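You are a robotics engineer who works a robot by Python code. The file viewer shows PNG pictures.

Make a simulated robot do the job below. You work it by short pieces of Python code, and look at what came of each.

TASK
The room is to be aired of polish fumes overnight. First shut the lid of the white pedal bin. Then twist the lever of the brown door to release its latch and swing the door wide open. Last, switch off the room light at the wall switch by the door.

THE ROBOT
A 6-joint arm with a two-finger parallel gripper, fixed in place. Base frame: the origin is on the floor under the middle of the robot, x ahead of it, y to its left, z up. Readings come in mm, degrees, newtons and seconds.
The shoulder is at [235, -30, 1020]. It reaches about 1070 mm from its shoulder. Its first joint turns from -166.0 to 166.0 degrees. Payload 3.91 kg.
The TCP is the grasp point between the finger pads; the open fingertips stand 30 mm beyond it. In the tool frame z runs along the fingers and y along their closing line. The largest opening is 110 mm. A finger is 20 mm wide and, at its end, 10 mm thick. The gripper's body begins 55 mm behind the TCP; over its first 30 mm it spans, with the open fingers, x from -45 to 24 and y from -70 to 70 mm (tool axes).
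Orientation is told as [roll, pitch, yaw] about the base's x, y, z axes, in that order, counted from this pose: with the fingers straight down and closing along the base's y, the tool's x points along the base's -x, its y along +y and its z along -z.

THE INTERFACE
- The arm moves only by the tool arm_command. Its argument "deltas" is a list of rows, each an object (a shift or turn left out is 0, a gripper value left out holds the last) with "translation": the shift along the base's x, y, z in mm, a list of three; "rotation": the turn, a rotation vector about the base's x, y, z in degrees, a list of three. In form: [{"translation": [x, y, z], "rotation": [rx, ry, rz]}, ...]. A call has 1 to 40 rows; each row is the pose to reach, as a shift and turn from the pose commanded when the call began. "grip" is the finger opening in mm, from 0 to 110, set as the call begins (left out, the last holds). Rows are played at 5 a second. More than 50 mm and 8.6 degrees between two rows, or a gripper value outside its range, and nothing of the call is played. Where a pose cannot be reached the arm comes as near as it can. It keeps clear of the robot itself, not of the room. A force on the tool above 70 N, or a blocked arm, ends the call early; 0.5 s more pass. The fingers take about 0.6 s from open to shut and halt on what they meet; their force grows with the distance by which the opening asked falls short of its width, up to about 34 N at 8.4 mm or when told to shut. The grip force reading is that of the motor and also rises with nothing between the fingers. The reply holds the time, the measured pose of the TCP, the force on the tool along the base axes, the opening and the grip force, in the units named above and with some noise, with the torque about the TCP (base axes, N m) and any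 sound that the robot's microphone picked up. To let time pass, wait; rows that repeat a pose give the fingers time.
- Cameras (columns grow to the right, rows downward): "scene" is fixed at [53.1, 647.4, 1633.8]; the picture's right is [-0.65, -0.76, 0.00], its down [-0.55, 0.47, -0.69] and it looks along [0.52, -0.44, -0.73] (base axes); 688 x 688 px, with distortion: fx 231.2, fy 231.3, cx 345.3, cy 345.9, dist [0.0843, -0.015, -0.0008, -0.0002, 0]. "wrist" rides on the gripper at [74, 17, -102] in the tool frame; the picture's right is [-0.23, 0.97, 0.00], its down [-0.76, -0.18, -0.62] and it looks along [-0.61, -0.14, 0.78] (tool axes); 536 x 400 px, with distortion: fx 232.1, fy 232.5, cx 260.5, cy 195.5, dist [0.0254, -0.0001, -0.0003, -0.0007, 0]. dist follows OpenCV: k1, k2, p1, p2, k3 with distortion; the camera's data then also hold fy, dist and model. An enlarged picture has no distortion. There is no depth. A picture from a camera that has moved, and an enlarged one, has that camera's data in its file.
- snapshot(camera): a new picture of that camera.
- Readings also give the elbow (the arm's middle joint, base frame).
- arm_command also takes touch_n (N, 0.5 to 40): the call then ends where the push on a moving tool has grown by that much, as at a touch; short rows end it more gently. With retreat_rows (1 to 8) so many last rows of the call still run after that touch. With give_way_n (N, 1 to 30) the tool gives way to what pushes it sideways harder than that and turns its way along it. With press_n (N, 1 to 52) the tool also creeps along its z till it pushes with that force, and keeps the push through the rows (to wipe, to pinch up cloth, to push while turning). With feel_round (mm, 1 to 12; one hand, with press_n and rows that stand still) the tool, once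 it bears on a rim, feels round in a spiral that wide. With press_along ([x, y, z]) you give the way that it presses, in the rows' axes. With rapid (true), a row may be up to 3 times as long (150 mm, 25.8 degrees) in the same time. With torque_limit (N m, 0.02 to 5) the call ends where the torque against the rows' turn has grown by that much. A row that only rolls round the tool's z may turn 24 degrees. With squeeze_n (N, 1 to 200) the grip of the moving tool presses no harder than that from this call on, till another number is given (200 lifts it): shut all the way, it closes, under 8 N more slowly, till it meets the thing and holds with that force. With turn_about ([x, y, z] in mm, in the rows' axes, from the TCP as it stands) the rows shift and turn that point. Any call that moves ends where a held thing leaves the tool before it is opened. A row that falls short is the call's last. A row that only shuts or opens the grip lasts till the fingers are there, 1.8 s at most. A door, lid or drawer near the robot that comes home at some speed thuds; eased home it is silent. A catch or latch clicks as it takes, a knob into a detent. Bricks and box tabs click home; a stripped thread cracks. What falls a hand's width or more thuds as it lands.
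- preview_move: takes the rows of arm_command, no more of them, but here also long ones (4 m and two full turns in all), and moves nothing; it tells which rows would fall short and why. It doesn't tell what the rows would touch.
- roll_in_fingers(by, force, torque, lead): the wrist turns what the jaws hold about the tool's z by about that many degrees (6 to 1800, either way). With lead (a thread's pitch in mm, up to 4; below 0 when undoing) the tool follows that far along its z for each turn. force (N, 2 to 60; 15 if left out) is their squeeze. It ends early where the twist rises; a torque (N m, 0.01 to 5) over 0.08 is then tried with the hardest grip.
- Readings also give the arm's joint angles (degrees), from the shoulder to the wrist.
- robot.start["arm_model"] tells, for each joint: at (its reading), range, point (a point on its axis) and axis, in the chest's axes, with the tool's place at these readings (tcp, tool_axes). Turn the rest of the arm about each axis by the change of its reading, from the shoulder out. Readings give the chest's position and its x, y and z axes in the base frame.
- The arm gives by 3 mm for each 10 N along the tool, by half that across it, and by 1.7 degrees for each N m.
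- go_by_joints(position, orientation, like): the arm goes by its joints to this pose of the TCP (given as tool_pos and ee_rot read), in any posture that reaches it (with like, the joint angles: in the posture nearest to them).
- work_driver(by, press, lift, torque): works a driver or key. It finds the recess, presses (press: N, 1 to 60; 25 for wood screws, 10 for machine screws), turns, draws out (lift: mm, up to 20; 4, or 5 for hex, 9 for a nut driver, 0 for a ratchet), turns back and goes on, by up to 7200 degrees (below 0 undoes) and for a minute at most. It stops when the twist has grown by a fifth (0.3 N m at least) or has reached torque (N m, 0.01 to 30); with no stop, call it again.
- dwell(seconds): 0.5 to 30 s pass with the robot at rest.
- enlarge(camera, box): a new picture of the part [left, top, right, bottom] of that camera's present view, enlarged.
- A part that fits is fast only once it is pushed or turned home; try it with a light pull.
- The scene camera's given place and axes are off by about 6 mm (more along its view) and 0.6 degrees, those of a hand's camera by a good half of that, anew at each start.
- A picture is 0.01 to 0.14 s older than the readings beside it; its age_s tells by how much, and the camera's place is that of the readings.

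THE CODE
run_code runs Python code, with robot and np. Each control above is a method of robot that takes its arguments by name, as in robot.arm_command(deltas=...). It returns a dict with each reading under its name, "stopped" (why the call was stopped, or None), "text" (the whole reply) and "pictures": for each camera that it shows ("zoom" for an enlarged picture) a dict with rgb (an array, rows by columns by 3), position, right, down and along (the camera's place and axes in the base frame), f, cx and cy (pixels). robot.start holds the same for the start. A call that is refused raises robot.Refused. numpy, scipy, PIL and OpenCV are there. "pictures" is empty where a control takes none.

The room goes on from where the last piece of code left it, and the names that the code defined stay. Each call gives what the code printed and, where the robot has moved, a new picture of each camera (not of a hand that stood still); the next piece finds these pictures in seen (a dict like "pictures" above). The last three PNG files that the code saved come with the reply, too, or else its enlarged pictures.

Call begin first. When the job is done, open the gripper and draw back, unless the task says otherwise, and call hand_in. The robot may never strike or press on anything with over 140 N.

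Request:
begin()

```text
The code runs in /workdir/runs/start0.
time: 0.0
tool_pos: [464.3, -264.1, 1275.6]
ee_rot: [0.1, 0.1, 0.0]
wrist_force: [0.5, -0.7, 0.1]
ft_torque: [0.01, 0.0, 0.0]
gripper_width: 109.9
gripper_force: 0.1
joint angles: [45.5, -19.3, 0.0, 109.2, 0.0, 90.1, -45.5]
elbow: [163.8, 44.4, 1438.6]
chest position: [234.9, 0.1, 1019.8]
chest axes: [[1.0, 0.0, -0.0001], [0.0, 1.0, 0.0], [0.0001, 0.0, 1.0]]
at 0 s; pictures: scene, wrist
```

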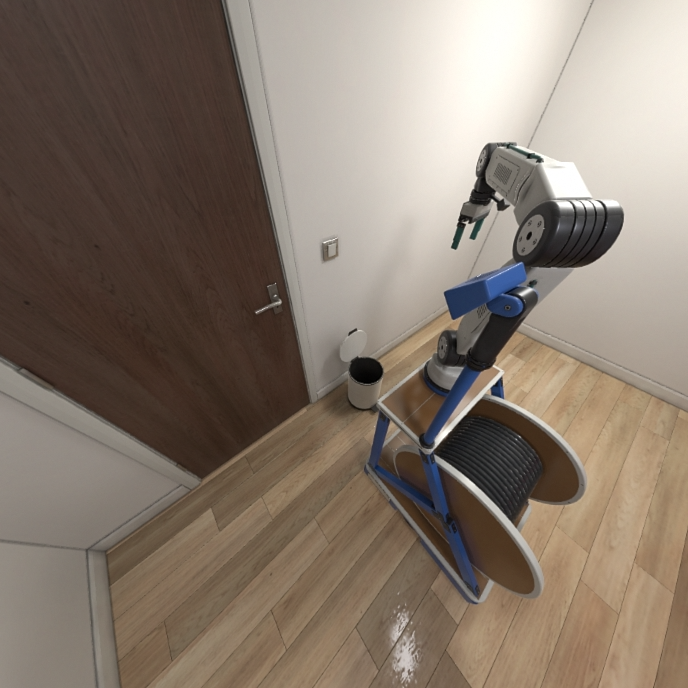

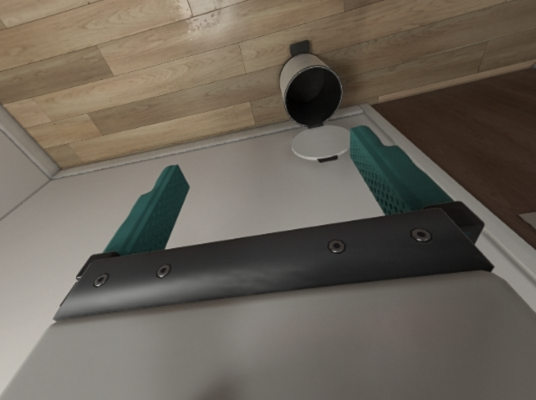

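```python
import json
s=robot.start
for k,v in s.items():
    if k!='pictures': print(k, v)
for c,p in s['pictures'].items():
    print(c,{k:v for k,v in p.items() if k!='rgb'})
from PIL import Image
def save(p,name): Image.fromarray(np.asarray(p['rgb']).astype(np.uint8)).save(name)
zs={}
for n,b in dict(bin=[315,310,425,420],lever=[225,260,305,340],sw=[300,220,360,280]).items():
    r=robot.enlarge(camera='scene',box=b)
    zs[n]=r['pictures']['zoom']; print({k:v for k,v in zs[n].items() if k!='rgb'}, zs[n]['rgb'].shape)
    save(zs[n],n+'.png')
```

```text
stopped None
text time: 0.0
tool_pos: [464.3, -264.1, 1275.6]
ee_rot: [0.1, 0.1, 0.0]
wrist_force: [0.5, -0.7, 0.1]
ft_torque: [0.01, 0.0, 0.0]
gripper_width: 109.9
gripper_force: 0.1
joint angles: [45.5, -19.3, 0.0, 109.2, 0.0, 90.1, -45.5]
elbow: [163.8, 44.4, 1438.6]
chest position: [234.9, 0.1, 1019.8]
chest axes: [[1.0, 0.0, -0.0001], [0.0, 1.0, 0.0], [0.0001, 0.0, 1.0]]
time 0.0
tool_pos [464.3, -264.1, 1275.6]
ee_rot [0.1, 0.1, 0.0]
wrist_force [0.5, -0.7, 0.1]
ft_torque [0.01, 0.0, 0.0]
gripper_width 109.9
gripper_force 0.1
joint angles [45.5, -19.3, 0.0, 109.2, 0.0, 90.1, -45.5]
elbow [163.8, 44.4, 1438.6]
chest position [234.9, 0.1, 1019.8]
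chest axes [[1.0, 0.0, -0.0001], [0.0, 1.0, 0.0], [0.0001, 0.0, 1.0]]
arm_model {'at': [45.51, -19.29, 0.0, 109.18, 0.0, 90.1, -45.51], 'range': [[-164.0, 164.0], [-84.0, 118.0], [0.0, 0.0], [2.0, 147.0], [-164.0, 164.0], [-115.0, 115.0], [-172.0, 172.0]], 'point': [[-0.1, -30.0, -149.9], [-0.1, -30.0, 0.1], [-30.0, 0.4, 121.8], [-72.3, 43.5, 419.6], [24.1, -54.6, 461.3], [229.0, -263.2, 461.8], [229.0, -263.2, 391.8]], 'axis': [[0.0001, 0.0, -1.0], [0.7134, 0.7008, 0.0], [0.0, 0.0, 0.0], [0.7134, 0.7008, 0.0], [0.7008, -0.7134, 0.0019], [0.7134, 0.7008, 0.0001], [0.0001, 0.0, -1.0]], 'slides': [False, False, False, False, False, False, False], 'tcp': [229.0, -263.2, 256.8], 'tool_axes': [[-1.0, 0.0, -0.0001], [0.0, 1.0, 0.0], [0.0001, 0.0, -1.0]]}
scene {'position': array([  53.1,  647.4, 1633.8]), 'right': array([-0.6467, -0.7627,  0.    ]), 'down': array([-0.5538,  0.4696, -0.6876]), 'along': array([ 0.5245, -0.4447, -0.7261]), 'f': 231.2, 'cx': 345.3, 'cy': 345.9, 'fy': 231.3, 'dist': array([ 0.0843, -0.015 , -0.0008, -0.0002,  0.    ]), 'model': 'radial', 'age_s': 0.02}
wrist {'position': array([ 391. , -244.7, 1378.4]), 'right': array([2.277e-01, 9.737e-01, 2.000e-04]), 'down': array([ 0.7615, -0.1782,  0.6232]), 'along': array([ 0.6069, -0.1418, -0.7821]), 'f': 232.1, 'cx': 260.5, 'cy': 195.5, 'fy': 232.5, 'dist': array([ 0.0254, -0.0001, -0.0003, -0.0007,  0.    ]), 'model': 'radial', 'age_s': 0.039}
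{'position': array([  53.1,  647.4, 1633.8]), 'right': array([-0.6467, -0.7627,  0.    ]), 'down': array([-0.5538,  0.4696, -0.6876]), 'along': array([ 0.5245, -0.4447, -0.7261]), 'f': 1456.7, 'cx': 190.6, 'cy': 225.1, 'age_s': 0.02} (688, 688, 3)
{'position': array([  53.1,  647.4, 1633.8]), 'right': array([-0.6467, -0.7627,  0.    ]), 'down': array([-0.5538,  0.4696, -0.6876]), 'along': array([ 0.5245, -0.4447, -0.7261]), 'f': 2015.4, 'cx': 1030.6, 'cy': 738.1, 'age_s': 0.02} (688, 688, 3)
{'position': array([  53.1,  647.4, 1633.8]), 'right': array([-0.6467, -0.7627,  0.    ]), 'down': array([-0.5538,  0.4696, -0.6876]), 'along': array([ 0.5245, -0.4447, -0.7261]), 'f': 2675.6, 'cx': 519.1, 'cy': 1432.4, 'age_s': 0.02} (688, 688, 3)
at 0 s; pictures: bin.png, lever.png, sw.png
```

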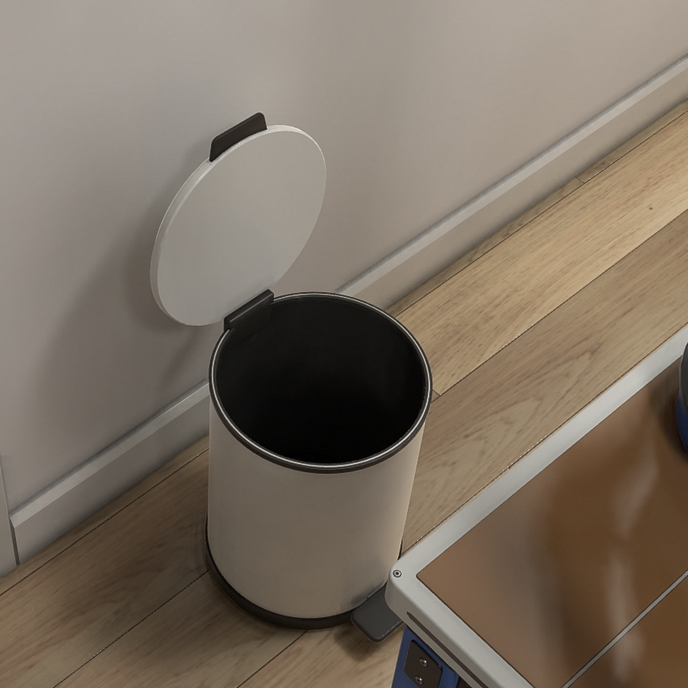

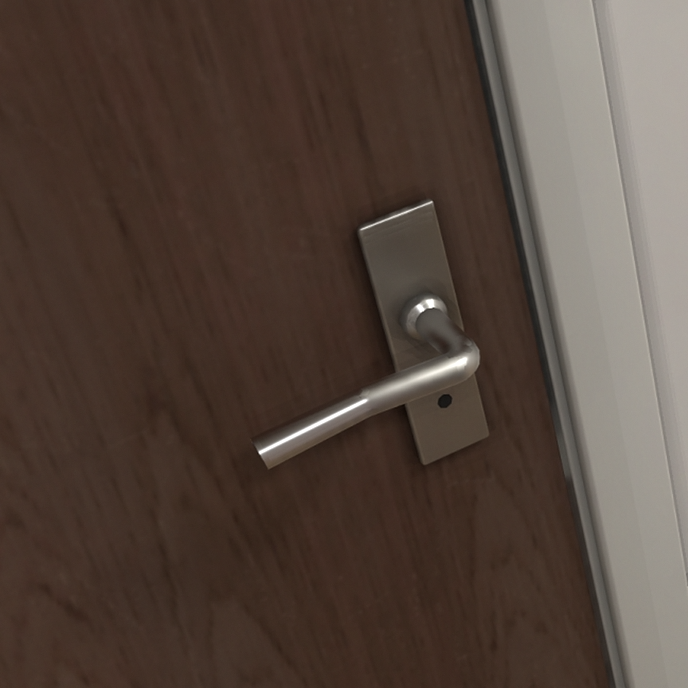

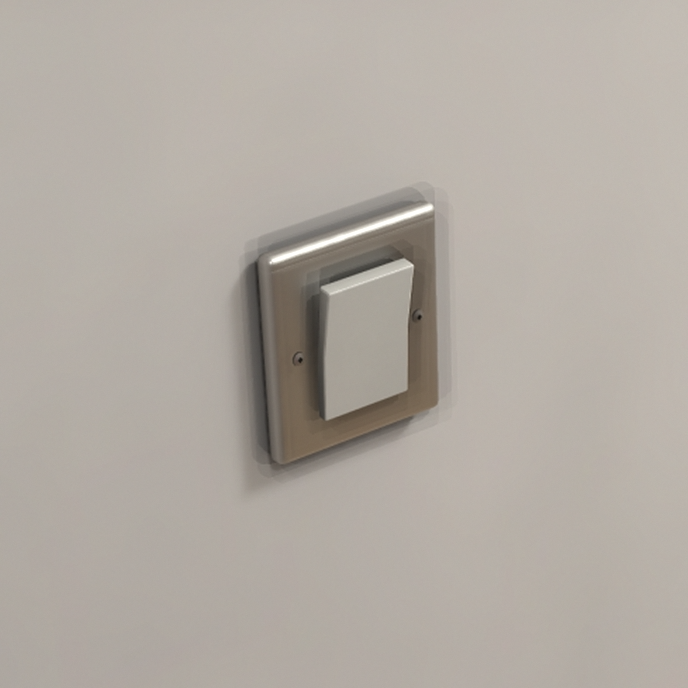

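```python
import cv2
from scipy.spatial.transform import Rotation as Rot
np.set_printoptions(precision=1,suppress=True)
def ray(p,u,v):
    K=np.array([[p['f'],0,p['cx']],[0,p.get('fy',p['f']),p['cy']],[0,0,1.]])
    d=np.array(p.get('dist',np.zeros(5)),float)
    x,y=cv2.undistortPointsIter(np.array([[[u,v]]],float),K,d,None,None,(3,100,1e-9))[0,0]
    r=x*np.array(p['right'])+y*np.array(p['down'])+np.array(p['along'])
    return np.array(p['position'],float), r/np.linalg.norm(r)
def onplane(p,u,v,ax,val):
    o,r=ray(p,u,v); return o+r*(val-o[ax])/r[ax]
def proj(p,X):
    X=np.array(X,float)-p['position']; c=np.array([X@p['right'],X@p['down'],X@p['along']])
    K=np.array([[p['f'],0,p['cx']],[0,p.get('fy',p['f']),p['cy']],[0,0,1.]])
    return cv2.projectPoints(c[None],np.zeros(3),np.zeros(3),K,np.array(p.get('dist',np.zeros(5)),float))[0][0,0]
def tri(*obs):
    A=np.zeros((3,3));b=np.zeros(3);rs=[]
    for p,u,v in obs:
        o,r=ray(p,u,v);M=np.eye(3)-np.outer(r,r);A+=M;b+=M@o;rs.append((o,r))
    X=np.linalg.solve(A,b)
    return X,np.array([np.linalg.norm(np.cross(X-o,r)) for o,r in rs])
S=s['pictures']['scene'];W0=s['pictures']['wrist']
for n,uv in dict(doorR=(310,404),doorL=(201,479),corner=(107,551),skirt=(447,312),rc=(520,332)).items():
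    print(n,onplane(S,*uv,2,0))
for n,uv in dict(doorR=(372,105),sk=(60,169),d2=(535,66)).items():
    print(n,onplane(W0,*uv,2,0))
r=robot.enlarge(camera='wrist',box=[250,30,390,170]); zw=r['pictures']['zoom']; save(zw,'wbin.png')
r=robot.enlarge(camera='scene',box=[0,300,260,560]); zh=r['pictures']['zoom']; save(zh,'hinge.png')
r=robot.enlarge(camera='scene',box=[160,220,420,480]); zd=r['pictures']['zoom']; save(zd,'door.png')
```

```text
doorR [934.6 261.9   0. ]
doorL [ 948.8 1043.1    0. ]
corner [ 923.4 1480.9    0. ]
skirt [  898.4 -1546.9     0. ]
rc [  258.9 -1793.      0. ]
doorR [959.6 282.1   0. ]
sk [  923.7 -1776.      0. ]
d2 [ 957.3 1068.9    0. ]
at 0 s; pictures: wbin.png, hinge.png, door.png
```

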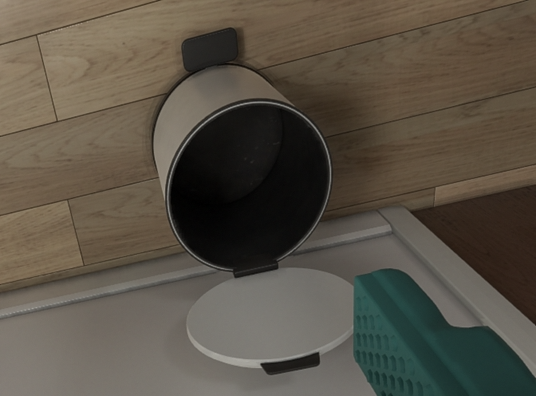

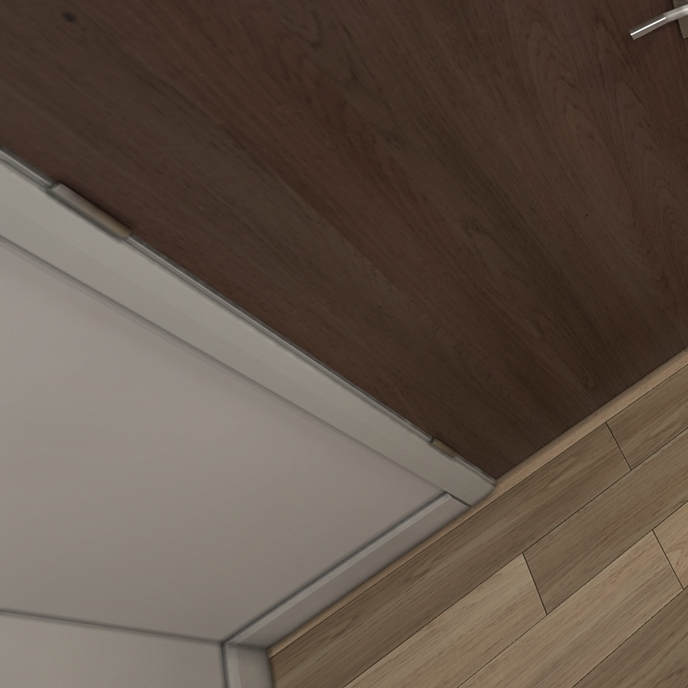

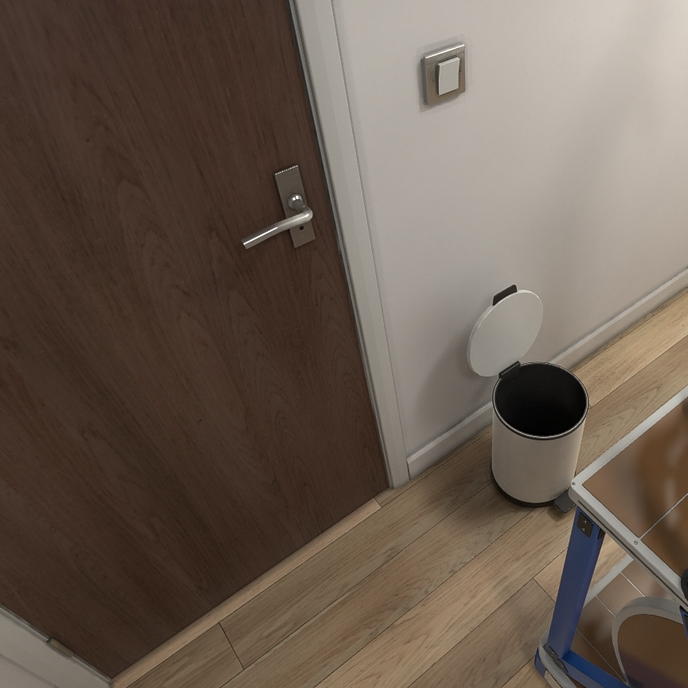

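```python
zb=zs['bin']
print('tab top +y',tri((zb,212,140),(zw,319,352)))
print('tab top -y',tri((zb,262,113),(zw,262,364)))
print('tab +y', tri((zb,212,140),(zw,319,364)))
print('tab -y', tri((zb,262,113),(zw,268,374)))
print('hinge +y',tri((zb,226,320),(zw,278,266)))
print('hinge -y',tri((zb,271,291),(zw,234,274)))
for z in (280,300,320,340):
    print(z,[onplane(zb,*uv,2,z) for uv in [(211,375),(432,385),(320,293),(325,470)]],[onplane(zw,*uv,2,z) for uv in [(166,195),(332,175),(255,99),(245,272)]])
print('pedal',onplane(zw,210,48,2,20),onplane(zb,378,620,2,20))
for x in (930,940,950,960):
    print(x,'lever base',onplane(zs['lever'],424,314,0,x),'sw',onplane(zs['sw'],367,340,0,x))
print('stand',[onplane(S,*uv,2,z) for uv in [(378,404),(420,445),(503,373)] for z in (780,)])
print('stand foot',[onplane(S,*uv,2,0) for uv in [(366,468),(480,603)]])
```

```text
tab top +y (array([858.7, -64.8, 622.7]), array([1., 1.]))
tab top -y (array([ 862.7, -136.2,  615.9]), array([0., 0.]))
tab +y (array([868.3, -67.1, 622. ]), array([6.2, 6.2]))
tab -y (array([ 866. , -132.5,  623.4]), array([7.4, 7.4]))
hinge +y (array([839.1, -64.6, 365.9]), array([7.4, 7.4]))
hinge -y (array([ 837.3, -132.6,  365.8]), array([6.7, 6.7]))
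280 [array([832. , -44.2, 280. ]), array([ 655.3, -230.1,  280. ]), array([ 841. , -228.6,  280. ]), array([651. , -54.1, 280. ])] [array([ 727.7, -212.9,  280. ]), array([757. ,  44.4, 280. ]), array([623.6, -63.7, 280. ]), array([ 883.7, -102.6,  280. ])]
300 [array([820.5, -33.9, 300. ]), array([ 646.4, -217.1,  300. ]), array([ 829.4, -215.6,  300. ]), array([642.2, -43.7, 300. ])] [array([ 721.6, -213.5,  300. ]), array([750.3,  39.1, 300. ]), array([619.4, -67. , 300. ]), array([ 874.7, -105.2,  300. ])]
320 [array([809. , -23.7, 320. ]), array([ 637.5, -204.1,  320. ]), array([ 817.7, -202.7,  320. ]), array([633.3, -33.3, 320. ])] [array([ 715.4, -214.1,  320. ]), array([743.6,  33.8, 320. ]), array([615.1, -70.3, 320. ]), array([ 865.7, -107.8,  320. ])]
340 [array([797.5, -13.5, 340. ]), array([ 628.6, -191.2,  340. ]), array([ 806.1, -189.8,  340. ]), array([624.5, -23. , 340. ])] [array([ 709.3, -214.7,  340. ]), array([737. ,  28.6, 340. ]), array([610.9, -73.6, 340. ]), array([ 856.7, -110.4,  340. ])]
pedal [581.8 -90.2  20. ] [568.1 -87.5  20. ]
930 lever base [ 930.   318.  1023.7] sw [ 930.   -13.1 1137.8]
940 lever base [ 940.   314.2 1016.8] sw [ 940.   -20.6 1132.1]
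950 lever base [ 950.   310.4 1009.8] sw [ 950.   -28.2 1126.5]
960 lever base [ 960.   306.7 1002.8] sw [ 960.   -35.7 1120.8]
stand [array([334., 234., 780.]), array([126.7, 236. , 780. ]), array([  90.3, -302.1,  780. ])]
stand foot [array([327. , 241.5,   0. ]), array([-393.6,  221.9,    0. ])]
at 0 s; pictures: none, as the robot has not moved
```

```python
R0=np.diag([-1.,1,-1])
def Rof(e): return Rot.from_euler('xyz',e,degrees=True).as_matrix()@R0
def eul(R): return Rot.from_matrix(R@R0.T).as_euler('xyz',degrees=True)
st={'last':s}
def cur():
    l=st['last']; return np.array(l['tool_pos'],float),Rof(l['ee_rot'])
def show(r):
    print('t',r['time'],'pos',r['tool_pos'],'rot',r['ee_rot'],'F',r['wrist_force'],'T',r['ft_torque'],'w',r['gripper_width'],'gf',r['gripper_force'],'\n  q',r['joint angles'],'elb',r['elbow'],'stop',r['stopped'])
    ex=[l for l in r['text'].split('\n') if not l.startswith(('time','tool_pos','ee_rot','wrist_force','ft_torque','gripper_','joint ang','elbow','chest'))]
    if ex: print('  ',ex)
def rows_for(way,step=30,astep=6):
    p0,Ra=cur(); rows=[]; p,R=p0,Ra
    for (p1,R1) in way:
        p1=np.array(p1,float); R1=R if R1 is None else R1
        rv=Rot.from_matrix(R1@R.T).as_rotvec()
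        n=int(max(1,np.ceil(np.linalg.norm(p1-p)/step),np.ceil(np.degrees(np.linalg.norm(rv))/astep)))
        for i in range(1,n+1):
            Ri=Rot.from_rotvec(rv*i/n).as_matrix()@R
            rows.append({'translation':[float(x) for x in (p+(p1-p)*i/n-p0)],'rotation':[float(x) for x in Rot.from_matrix(Ri@Ra.T).as_rotvec(degrees=True)]})
        p,R=p1,R1
    return rows
def cmd(rows,**k):
    r=robot.arm_command(deltas=rows,**k); st['last']=r; show(r); return r
def go(p,R=None,step=30,astep=6,**k): return cmd(rows_for([(p,R)],step,astep),**k)
def path(way,step=30,astep=6,**k): return cmd(rows_for(way,step,astep),**k)
def prev(way,step=45,astep=8):
    r=robot.preview_move(deltas=rows_for(way,step,astep)); print(r['text']); return r
am=s['arm_model']; CH=np.array([235.,0,1020])
def fk(q):
    T=np.eye(4); pts=[]
    for i in range(7):
        a=np.array(am['axis'][i]);pt=np.array(am['point'][i])
        pts.append(T[:3,:3]@pt+T[:3,3]+CH)
        if np.linalg.norm(a)<.5: continue
        R=Rot.from_rotvec(a/np.linalg.norm(a)*np.radians(q[i]-am['at'][i])).as_matrix()
        M=np.eye(4);M[:3,:3]=R;M[:3,3]=pt-R@pt;T=T@M
    return T[:3,:3]@np.array(am['tcp'])+T[:3,3]+CH, T[:3,:3]@np.array(am['tool_axes']).T, pts
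from scipy.optimize import least_squares
idx=[0,1,3,4,5,6]
def ik(p,R,q0=None):
    q0=np.array(st['last']['joint angles'] if q0 is None else q0,float)
    lo=np.array([am['range'][i][0] for i in idx]);hi=np.array([am['range'][i][1] for i in idx])
    def f(x):
        q=np.zeros(7);q[idx]=x;P,Q,_=fk(q)
        return np.r_[P-p,300*Rot.from_matrix(Q@R.T).as_rotvec()]
    o=least_squares(f,np.clip(q0[idx],lo+.1,hi-.1),bounds=(lo,hi));q=np.zeros(7);q[idx]=o.x
    return q,np.linalg.norm(o.fun)
r=robot.enlarge(camera='scene',box=[425,130,565,270]); save(r['pictures']['zoom'],'hand.png')
prev([([640,-100,850],Rof([0,0,0]))])
print(ik(np.array([640,-100,850.]),Rof([0,0,0])))
```

```text
every row is in reach
(array([  9.8,  18.2,   0. , 133.9,   0. ,  27.9,  -9.8]), np.float64(8.085317916384467e-14))
at 0 s; pictures: scene, wrist, hand.png
```

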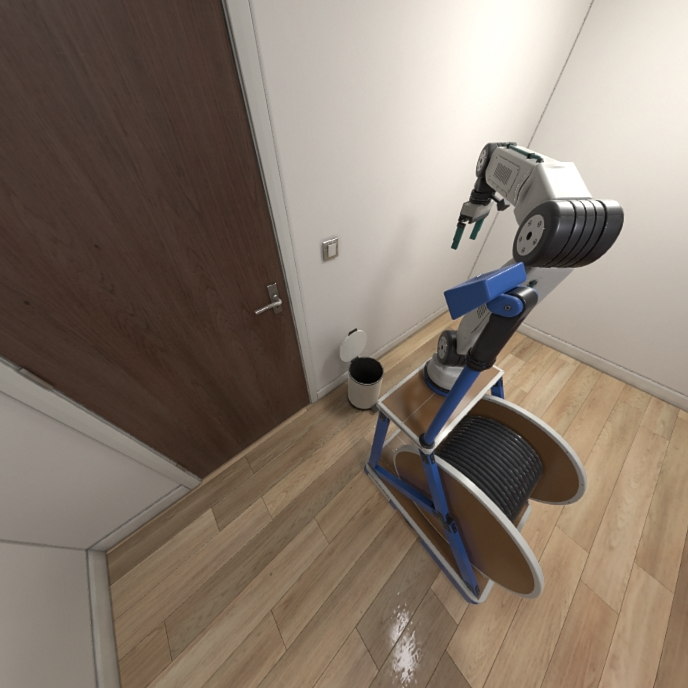

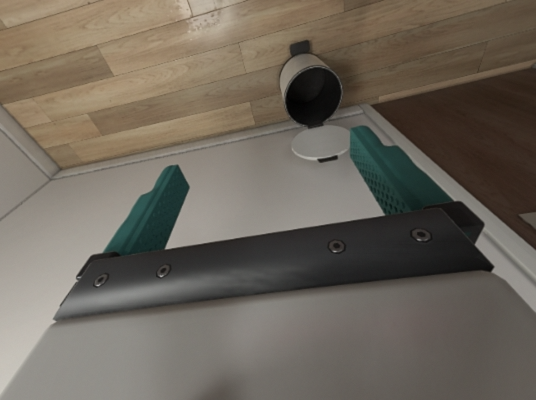

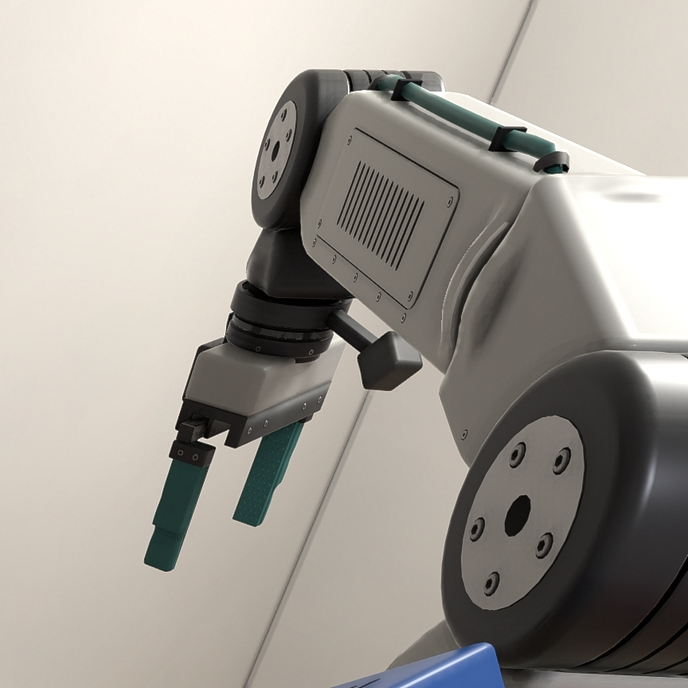

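```python
r=go([700,-100,800],Rof([0,0,0]),step=35)
W1=r['pictures']['wrist']
r=robot.enlarge(camera='wrist',box=[140,0,400,220]); zw1=r['pictures']['zoom']; save(zw1,'wbin.png')
```

```text
t 3.7 pos [698.0, -97.5, 801.3] rot [0.1, 0.2, 0.0] F [-0.4, 0.1, -0.6] T [0.0, 0.0, -0.01] w 109.9 gf 0.1 
  q [8.2, 29.0, 0.0, 125.5, -0.1, 25.6, -8.1] elb [474.8, -65.4, 1373.5] stop None
   ["joints allow a turn about the tool's z of: [180.0, -160.0]"]
Traceback (most recent call last):
  File "code5", line 3, in <module>
    W1=r['pictures']['wrist']
       ~~~~~~~~~~~~~^^^^^^^^^
KeyError: 'wrist'
at 4 s; pictures: scene, wrist
```

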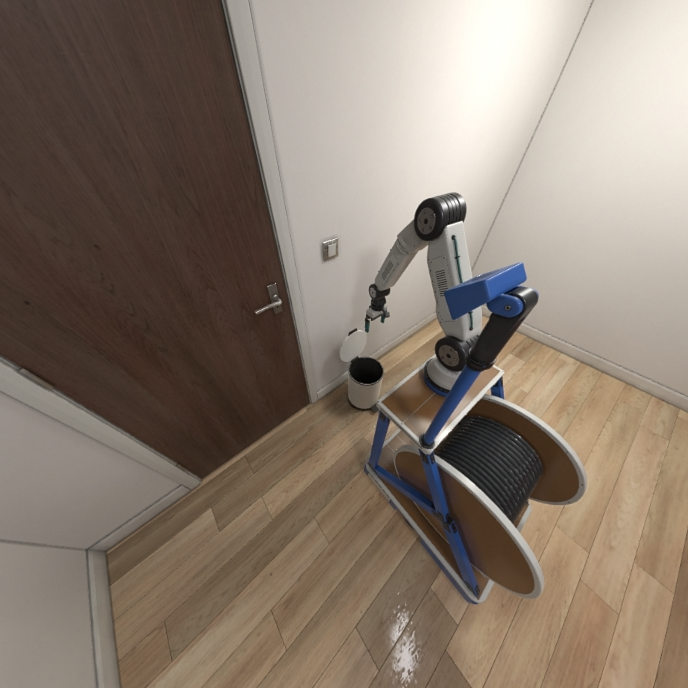

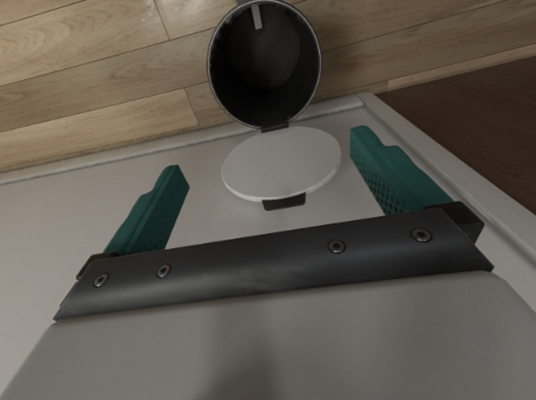

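```python
def zoom(cam,box,name=None):
    z=robot.enlarge(camera=cam,box=box)['pictures']['zoom']
    if name: save(z,name)
    return z
W1=seen['wrist']
zw1=zoom('wrist',[200,100,360,220],'wbin.png')
zw1b=zoom('wrist',[180,0,360,140],'wbin2.png')
print(robot.dwell(seconds=0.5)['text'])
```

```text
time: 4.2
tool_pos: [697.8, -96.8, 800.2]
ee_rot: [0.1, 0.1, 0.0]
wrist_force: [0.4, 0.2, 0.3]
mean force: [0.32, -0.18, 0.33]
ft_torque: [0.0, -0.03, -0.02]
gripper_width: 109.9
gripper_force: 0.0
joint angles: [8.3, 29.1, 0.0, 125.4, 0.0, 25.5, -8.3]
elbow: [474.8, -65.4, 1373.5]
chest position: [234.9, 0.1, 1019.8]
chest axes: [[1.0, 0.0, -0.0001], [0.0, 1.0, 0.0], [0.0001, 0.0, 1.0]]
at 4 s; pictures: scene, wrist, wbin.png, wbin2.png
```

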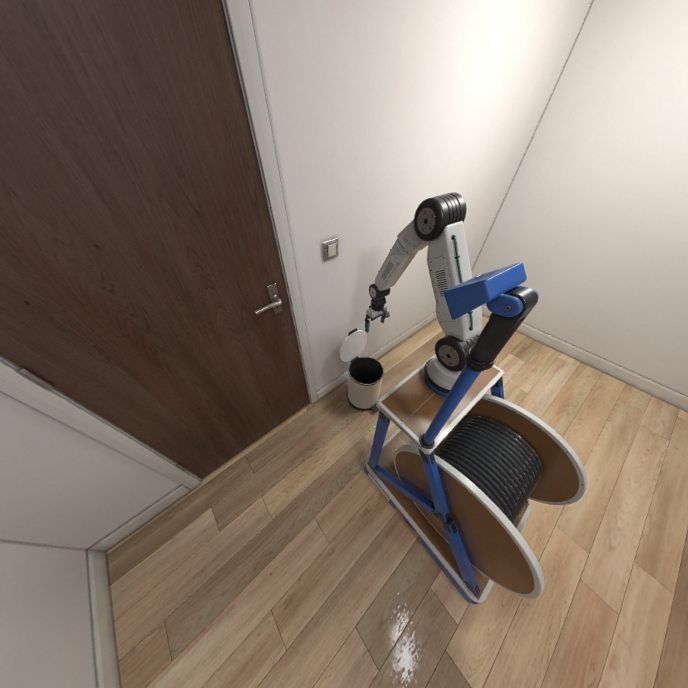

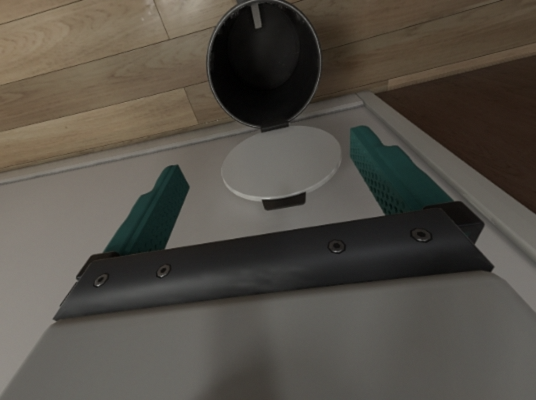

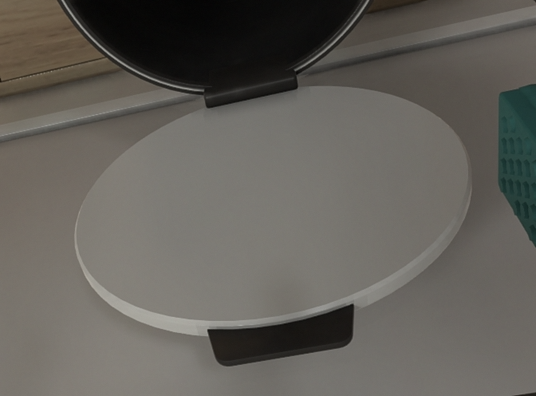

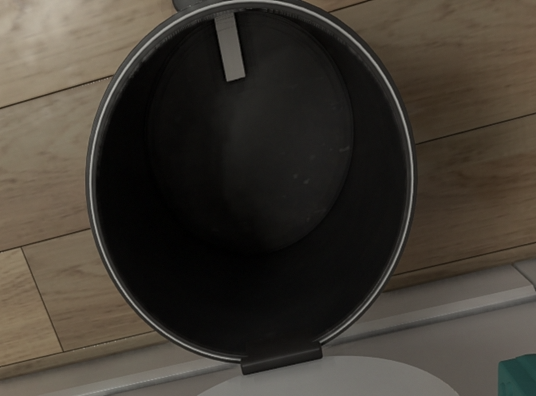

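```python
print('tab tip +y',tri((zb,213,139),(zw1,351,344)), tri((zw,319,364),(zw1,351,344)))
print('tab tip -y',tri((zb,262,113),(zw1,220,365)), tri((zw,267,374),(zw1,220,365)))
print('tab root +y',tri((zb,210,161),(zw1,354,304)))
print('tab root -y',tri((zb,267,129),(zw1,208,329)))
print('hinge +y',tri((zb,226,320),(zw1,297,84)))
print('hinge -y',tri((zb,271,291),(zw1,205,102)))
# rim circle fit
obs=[(zb,uv) for uv in [(212,375),(430,385),(320,294),(325,467),(240,437),(400,442),(390,320)]]+[(zw1b,uv) for uv in [(91,180),(413,170),(250,4),(150,320),(370,300),(140,45),(370,50)]]
def f(x):
    return [np.linalg.norm(onplane(p,*uv,2,x[2])[:2]-x[:2])-x[3] for p,uv in obs]
o=least_squares(f,[718,-98,360,115]);print(o.x,o.fun)
print('skirting/floor',[onplane(W1,*uv,2,0) for uv in [(100,150),(200,131),(350,96)]])
```

```text
tab tip +y (array([860.9, -64.6, 629.6]), array([4.7, 4.7])) (array([879.5, -64.1, 615.9]), array([0.1, 0.1]))
tab tip -y (array([ 854.5, -125. ,  634.8]), array([5.4, 5.4])) (array([ 882. , -130.4,  611.7]), array([0., 0.]))
tab root +y (array([859.4, -59.2, 602.9]), array([4.7, 4.7]))
tab root -y (array([ 852. , -130.4,  610.5]), array([5.1, 5.1]))
hinge +y (array([839.6, -64.1, 364.9]), array([7.6, 7.6]))
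hinge -y (array([ 838.1, -131.6,  365.1]), array([7.3, 7.3]))
[723.6 -98.6 343.1 120.2] [-8.6  9.9 -1.5  2.8 -2.1  6.8  2.  -6.5  4.  -9.   0.6  7.4 -6.2  0.5]
skirting/floor [array([ 925.1, -848. ,    0. ]), array([ 939.5, -404. ,    0. ]), array([940.2, 186.2,   0. ])]
at 4 s; pictures: none, as the robot has not moved
```

```python
def Ry(a): return Rot.from_euler('y',a,degrees=True).as_matrix()
def Rx(a): return Rot.from_euler('x',a,degrees=True).as_matrix()
def Rz(a): return Rot.from_euler('z',a,degrees=True).as_matrix()
def wait(t=0.5):
    r=robot.dwell(seconds=t); st['last']=r; return r
def snap(c='wrist'): return robot.snapshot(camera=c)['pictures'][c]
def Rb(p): return Ry(-p)@Rz(-90)@R0
wait()
way=[([740,-40,780],Rb(12)),([820,-20,740],Rb(15))]
prev(way); print(ik(np.array([820,-20,740.]),Rb(15)))
path(way); show(wait())
W2=snap(); zw2=zoom('wrist',[180,40,380,190],'wbin.png')
```

```text
every row is in reach
(array([ -1.1,  41.8,   0. , 113.9,  -1.7,   9.3,  92.7]), np.float64(3.32817405230823e-12))
t 9.2 pos [820.9, -24.6, 739.6] rot [14.7, 0.1, -90.2] F [-0.1, 0.5, 0.4] T [0.0, -0.01, -0.01] w 109.9 gf 0.1 
  q [-0.6, 41.9, 0.0, 113.6, -0.9, 9.8, 91.7] elb [555.4, -26.1, 1313.2] stop None
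   ["joints allow a turn about the tool's z of: [80.0, -270.0]"]
t 9.7 pos [820.8, -24.3, 739.3] rot [14.8, 0.0, -90.3] F [1.2, 0.1, 0.3] T [-0.02, 0.01, 0.0] w 109.9 gf 0.0 
  q [-0.6, 41.9, 0.0, 113.6, -0.9, 9.7, 91.7] elb [554.6, -26.9, 1311.8] stop None
   ['mean force: [0.3, -0.36, 0.09]']
at 10 s; pictures: scene, wrist, wbin.png
```

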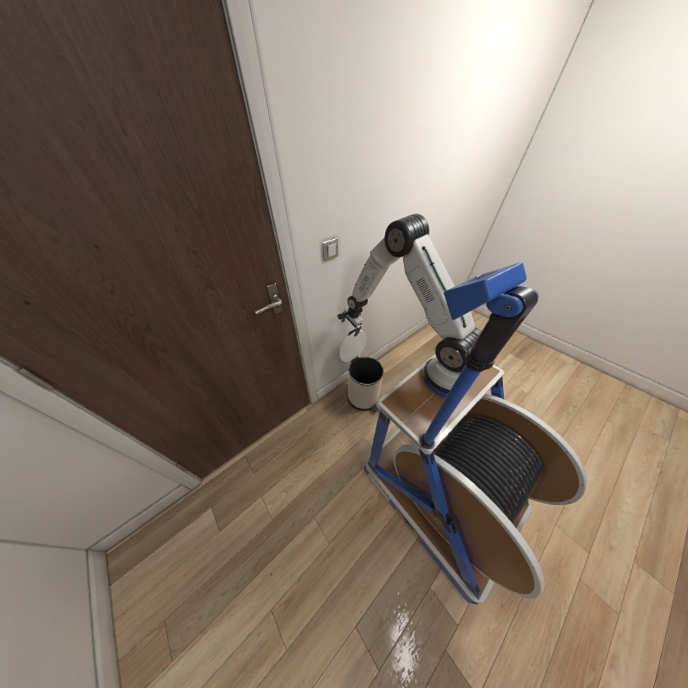

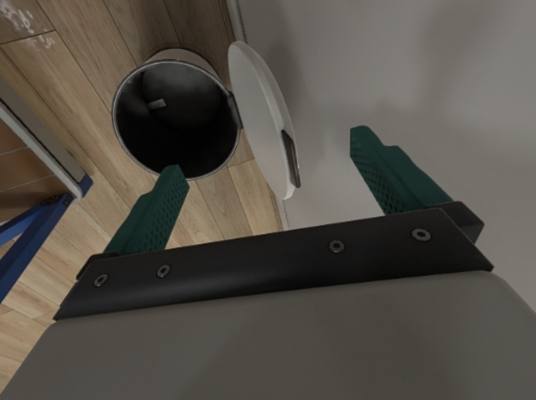

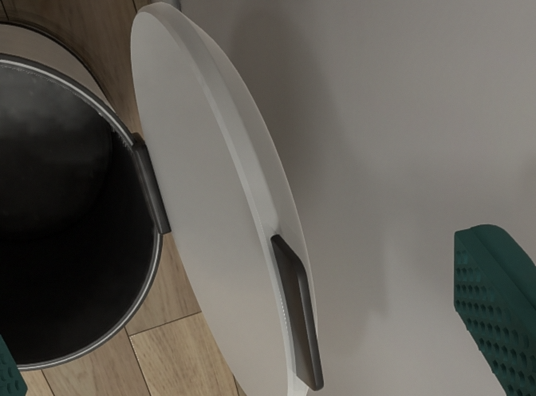

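```python
print('tab tip +y',tri((zw2,302,268),(zw1,350,343)))
print('tab tip -y',tri((zw2,319,388),(zw1,221,364)))
print('tab root +y',tri((zw2,273,237),(zw1,354,304)))
print('tab root -y',tri((zw2,297,374),(zw1,208,329)))
print('hinge +y',tri((zw2,138,135),(zw1,297,82)))
print('hinge -y',tri((zw2,166,233),(zw1,205,100)))
obs=[(W2,uv) for uv in [(111,115),(170,60),(135,160),(215,171),(130,72),(215,76)]]+[(zw1b,uv) for uv in [(87,180),(417,170),(250,1),(148,323),(373,303),(137,43),(373,47)]]
o=least_squares(f,[718,-98,360,115]);print(o.x,o.fun)
print('skirt',[onplane(W2,*uv,2,0) for uv in [(228,10),(279,215)]])
print('stand',[onplane(W2,*uv,2,0) for uv in [(92,182)]])
```

```text
tab tip +y (array([878.9, -65.6, 617.4]), array([1.6, 1.6]))
tab tip -y (array([ 878.5, -129.5,  616.1]), array([0.8, 0.8]))
tab root +y (array([875.6, -59.6, 592.5]), array([1.9, 1.9]))
tab root -y (array([ 875.3, -135.5,  591.2]), array([1.3, 1.3]))
hinge +y (array([853.6, -60.5, 345.5]), array([0.6, 0.6]))
hinge -y (array([ 849.6, -131.8,  356.5]), array([2.7, 2.7]))
[732.2 -95.9 344.  122.1] [-0.6 -2.6 -2.1  1.  -1.7  0.7 -0.2  1.5 -1.7 -1.1  0.5  2.7  3.6]
skirt [array([939.8,  66.5,   0. ]), array([ 934.4, -746.7,    0. ])]
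stand [array([ 310.6, -282.4,    0. ])]
at 10 s; pictures: none, as the robot has not moved
```

```python
Hb=np.array([857,-97.3,352.]); rb=266
def Tb(th): return Hb+rb*np.array([-np.cos(np.radians(th)),0,np.sin(np.radians(th))])
def zn(p): 
    a=np.radians(p); return np.array([np.sin(a),0,-np.cos(a)]),np.array([np.cos(a),0,np.sin(a)])
z,n=zn(12); T=np.array([879,-97.3,617.])
go(T-z*60,Rb(12),grip=46,step=20); show(wait())
go(T-z*13,Rb(12),touch_n=3,step=10); show(wait())
z1=zoom('wrist',[180,60,380,230],'w.png'); z2=zoom('scene',[315,290,405,380],'s.png')
```

```text
t 11.3 pos [867.6, -94.0, 675.7] rot [12.0, -0.2, -89.8] F [0.1, 0.0, 0.6] T [0.0, 0.0, -0.02] w 45.8 gf 0.0 
  q [6.2, 53.0, 0.0, 101.1, 4.7, 14.0, 79.1] elb [599.6, -69.1, 1245.1] stop None
   ["joints allow a turn about the tool's z of: [90.0, -250.0]"]
t 11.8 pos [867.3, -94.0, 675.8] rot [12.0, -0.2, -89.9] F [-0.2, -0.4, -0.6] T [0.02, -0.01, -0.01] w 45.8 gf 0.0 
  q [6.2, 53.0, 0.0, 101.2, 4.6, 13.9, 79.2] elb [599.6, -69.1, 1245.1] stop None
   ['mean force: [-0.76, 0.21, 0.48]']
t 14.2 pos [875.5, -98.6, 631.2] rot [12.0, -0.2, -89.9] F [0.0, 0.4, 0.5] T [-0.01, 0.06, -0.02] w 45.8 gf 0.0 
  q [6.6, 58.7, 0.0, 97.3, 5.7, 12.1, 77.7] elb [620.3, -75.2, 1208.7] stop None
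   ["joints allow a turn about the tool's z of: [90.0, -250.0]"]
t 14.7 pos [875.5, -98.5, 631.2] rot [12.0, -0.2, -89.9] F [0.3, 0.2, -0.5] T [-0.02, -0.04, -0.01] w 45.8 gf 0.1 
  q [6.5, 58.7, 0.0, 97.3, 5.7, 12.1, 77.8] elb [620.3, -75.2, 1208.7] stop None
   ['mean force: [-0.1, 0.26, 0.04]']
at 15 s; pictures: scene, wrist, w.png, s.png
```

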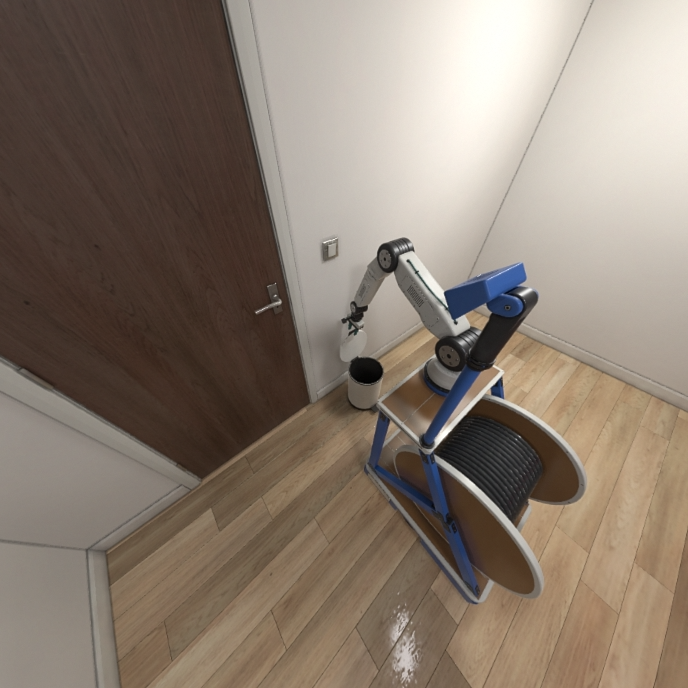

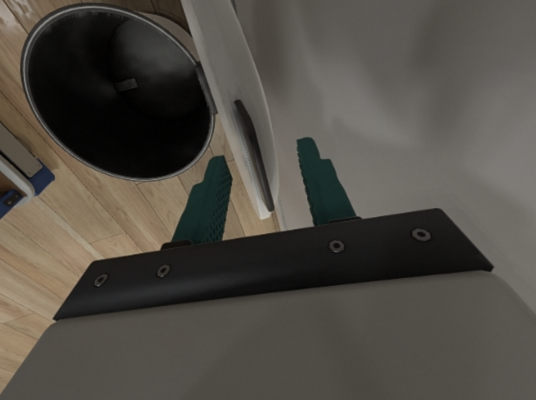

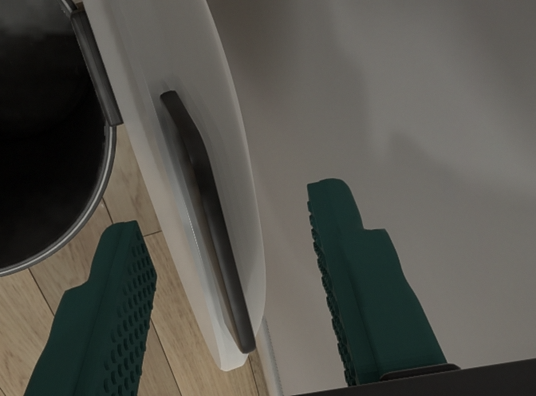

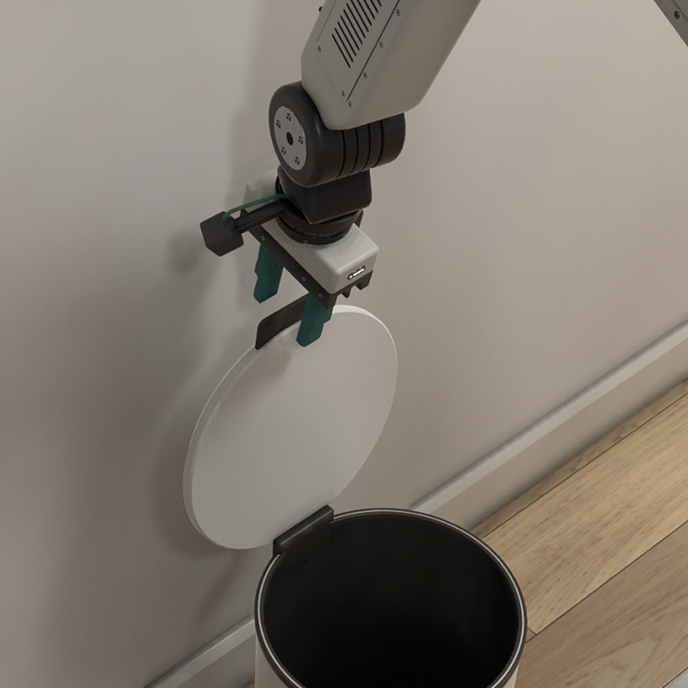

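```python
SH=np.array([235,-30.,1020])
def Rplane(P,p):
    az=np.arctan2(P[1]-SH[1],P[0]-SH[0]); a=np.radians(p)
    z=np.array([np.sin(a)*np.cos(az),np.sin(a)*np.sin(az),-np.cos(a)])
    y=np.array([-z[2],0,z[0]]);y/=np.linalg.norm(y)
    return np.c_[np.cross(y,z),y,z]
def binpose(th,w,d=16,off=None):
    p=np.interp(th,[0,30,60,80,95],[42,32,20,12,12])
    z,n=zn(p); off=(w/2-3) if off is None else off
    P=Tb(th)+n*off-z*(30-d)
    return P,Rplane(P,p)
q=st['last']['joint angles']
for th in range(95,-1,-5):
    P,R=binpose(th,30); q,e=ik(P,R,q); print(th,P,q,round(e,2),fk(q)[2][3],fk(q)[2][5])
prev([binpose(th,30) for th in range(95,-1,-5)])
```

```text
95 [889.  -97.3 633.2] [ 5.9 59.4  0.  94.9  0.  13.7 84.2] 0.0 [ 624.1  -70.  1203.3] [846.6 -92.9 833.7]
90 [865.8 -97.3 634.2] [ 6.1 57.8  0.  99.2  0.  11.  84. ] 0.0 [ 618.5  -70.9 1214.4] [823.5 -92.8 834.7]
85 [842.6 -97.3 633.2] [  6.3  56.5   0.  103.3   0.    8.2  83.8] 0.0 [ 614.   -72.  1222.9] [800.3 -92.6 833.7]
80 [819.6 -97.3 630.1] [  6.6  55.6   0.  107.    0.    5.3  83.5] 0.0 [ 610.6  -73.2 1228.8] [777.3 -92.4 830.7]
75 [796.4 -97.3 625.4] [  6.8  55.    0.  111.6  -0.5  -0.6  83.9] 0.0 [ 608.1  -74.7 1233. ] [747.2 -91.4 824.3]
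70 [773.7 -97.3 618.7] [  7.1  54.9   0.  115.7  -0.   -6.6  83.2] 0.0 [ 607.7  -76.6 1233.3] [717.6 -90.3 815.8]
65 [751.7 -97.3 610.1] [  7.4  55.5   0.  119.3  -0.  -12.8  83. ] 0.0 [ 609.5  -78.8 1229.6] [688.9 -89.1 805.1]
60 [730.5 -97.3 599.6] [  7.7  56.7   0.  122.4  -0.  -19.1  82.7] 0.0 [ 613.5  -81.4 1221.6] [661.  -87.9 792.3]
55 [710.3 -97.3 587.4] [  8.1  58.6   0.  125.   -0.  -25.5  82.5] 0.0 [ 619.4  -84.4 1209.2] [634.3 -86.5 777.4]
50 [691.3 -97.3 573.4] [  8.4  61.    0.  126.9  -0.  -31.9  82.3] 0.0 [ 626.8  -87.8 1192.3] [608.8 -85.1 760.7]
45 [673.6 -97.3 557.9] [  8.7  64.    0.  128.2  -0.  -38.2  82.2] 0.0 [ 634.9  -91.4 1171.2] [584.7 -83.7 742.2]
40 [657.3 -97.3 541. ] [  9.1  67.5   0.  128.9  -0.  -44.4  82. ] 0.0 [ 642.9  -95.  1146.2] [562.2 -82.2 722. ]
35 [642.5 -97.3 522.7] [  9.4  71.4   0.  128.8  -0.  -50.3  81.9] 0.0 [ 650.   -98.5 1118. ] [541.4 -80.6 700.2]
30 [629.4 -97.3 503.2] [  9.7  75.5   0.  128.2  -0.  -55.7  81.8] 0.0 [ 655.5 -101.8 1087.4] [522.3 -79.  677.1]
25 [618.1 -97.3 482.7] [ 10.   79.7   0.  126.9  -0.  -60.2  81.7] 0.0 [ 658.8 -104.4 1056.6] [506.2 -77.6 653.3]
20 [608.7 -97.3 461.3] [ 10.2  83.8   0.  125.   -0.  -64.1  81.6] 0.0 [ 660.  -106.5 1025.5] [492.1 -76.3 628.6]
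15 [601.2 -97.3 439.2] [ 10.4  87.9   0.  122.6  -0.  -67.4  81.7] 0.0 [ 659.  -107.9  994.7] [479.9 -75.  603. ]
10 [595.7 -97.3 416.6] [ 10.6  91.9   0.  119.7  -0.  -70.2  81.7] 0.0 [ 656.1 -108.6  964.9] [469.8 -73.8 576.7]
5 [592.1 -97.3 393.6] [ 10.7  95.7   0.  116.3  -0.  -72.4  81.8] 0.0 [ 651.4 -108.5  936.4] [461.7 -72.7 549.9]
0 [590.5 -97.3 370.4] [ 10.7  99.4   0.  112.6  -0.  -74.   82. ] 0.0 [ 645.2 -107.6  909.4] [455.8 -71.8 522.8]
every row is in reach
at 15 s; pictures: scene, wrist
```

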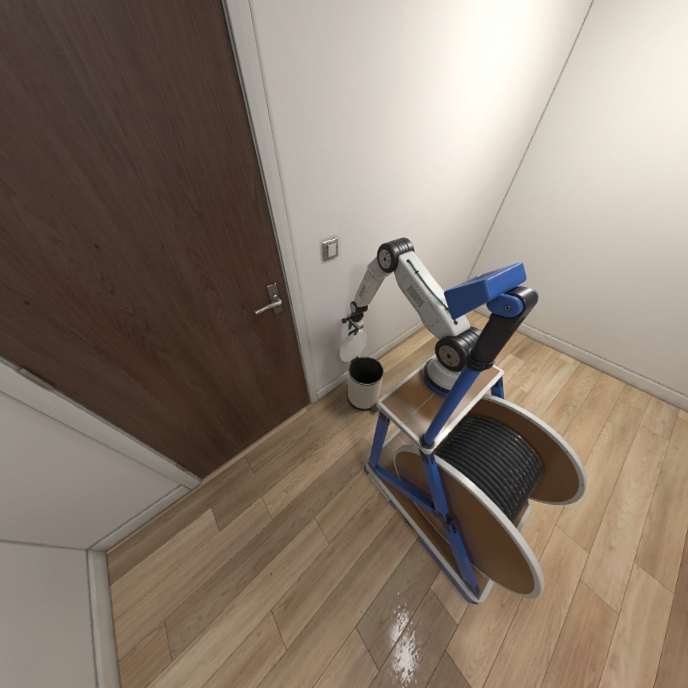

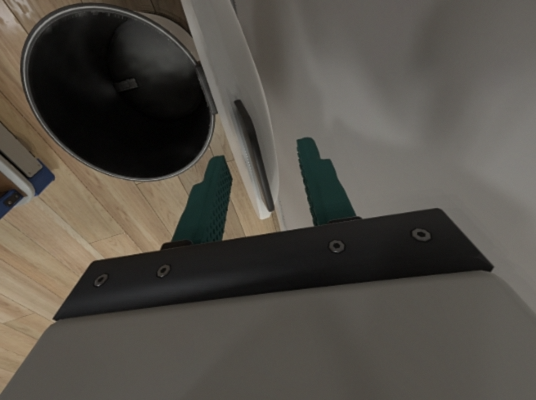

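```python
go(*binpose(95,22,off=0),grip=22,step=5); wait()
path([binpose(th,22,off=np.interp(th,[70,85],[8,0])) for th in np.arange(92.5,64,-2.5)],touch_n=6); show(wait())
z1=zoom('wrist',[180,60,380,230],'w.png'); z2=zoom('scene',[325,305,425,405],'s.png')
```

```text
t 15.4 pos [878.3, -99.3, 629.4] rot [12.0, -0.8, -90.3] F [-0.7, -0.8, 1.2] T [0.01, 0.03, 0.01] w 22.0 gf 0.2 
  q [6.2, 59.0, 0.0, 96.8, 1.5, 12.1, 82.5] elb [621.1, -71.6, 1205.9] stop None
   ["joints allow a turn about the tool's z of: [90.0, -250.0]"]
t 21.7 pos [746.2, -96.1, 609.3] rot [17.7, -2.1, -90.7] F [-0.2, -0.2, 0.0] T [-0.03, 0.05, 0.02] w 21.8 gf 0.3 
  q [7.3, 55.3, 0.0, 120.1, 0.5, -13.3, 82.6] elb [606.7, -78.1, 1229.7] stop None
   ["joints allow a turn about the tool's z of: [90.0, -250.0]"]
t 22.2 pos [746.4, -96.1, 609.5] rot [17.7, -2.1, -90.7] F [-0.8, 0.0, 0.7] T [-0.01, 0.03, 0.02] w 21.8 gf 0.0 
  q [7.3, 55.3, 0.0, 120.0, 0.5, -13.2, 82.6] elb [610.4, -79.3, 1229.2] stop None
   ['mean force: [-0.23, 0.04, -0.35]']
at 22 s; pictures: scene, wrist, w.png, s.png
```

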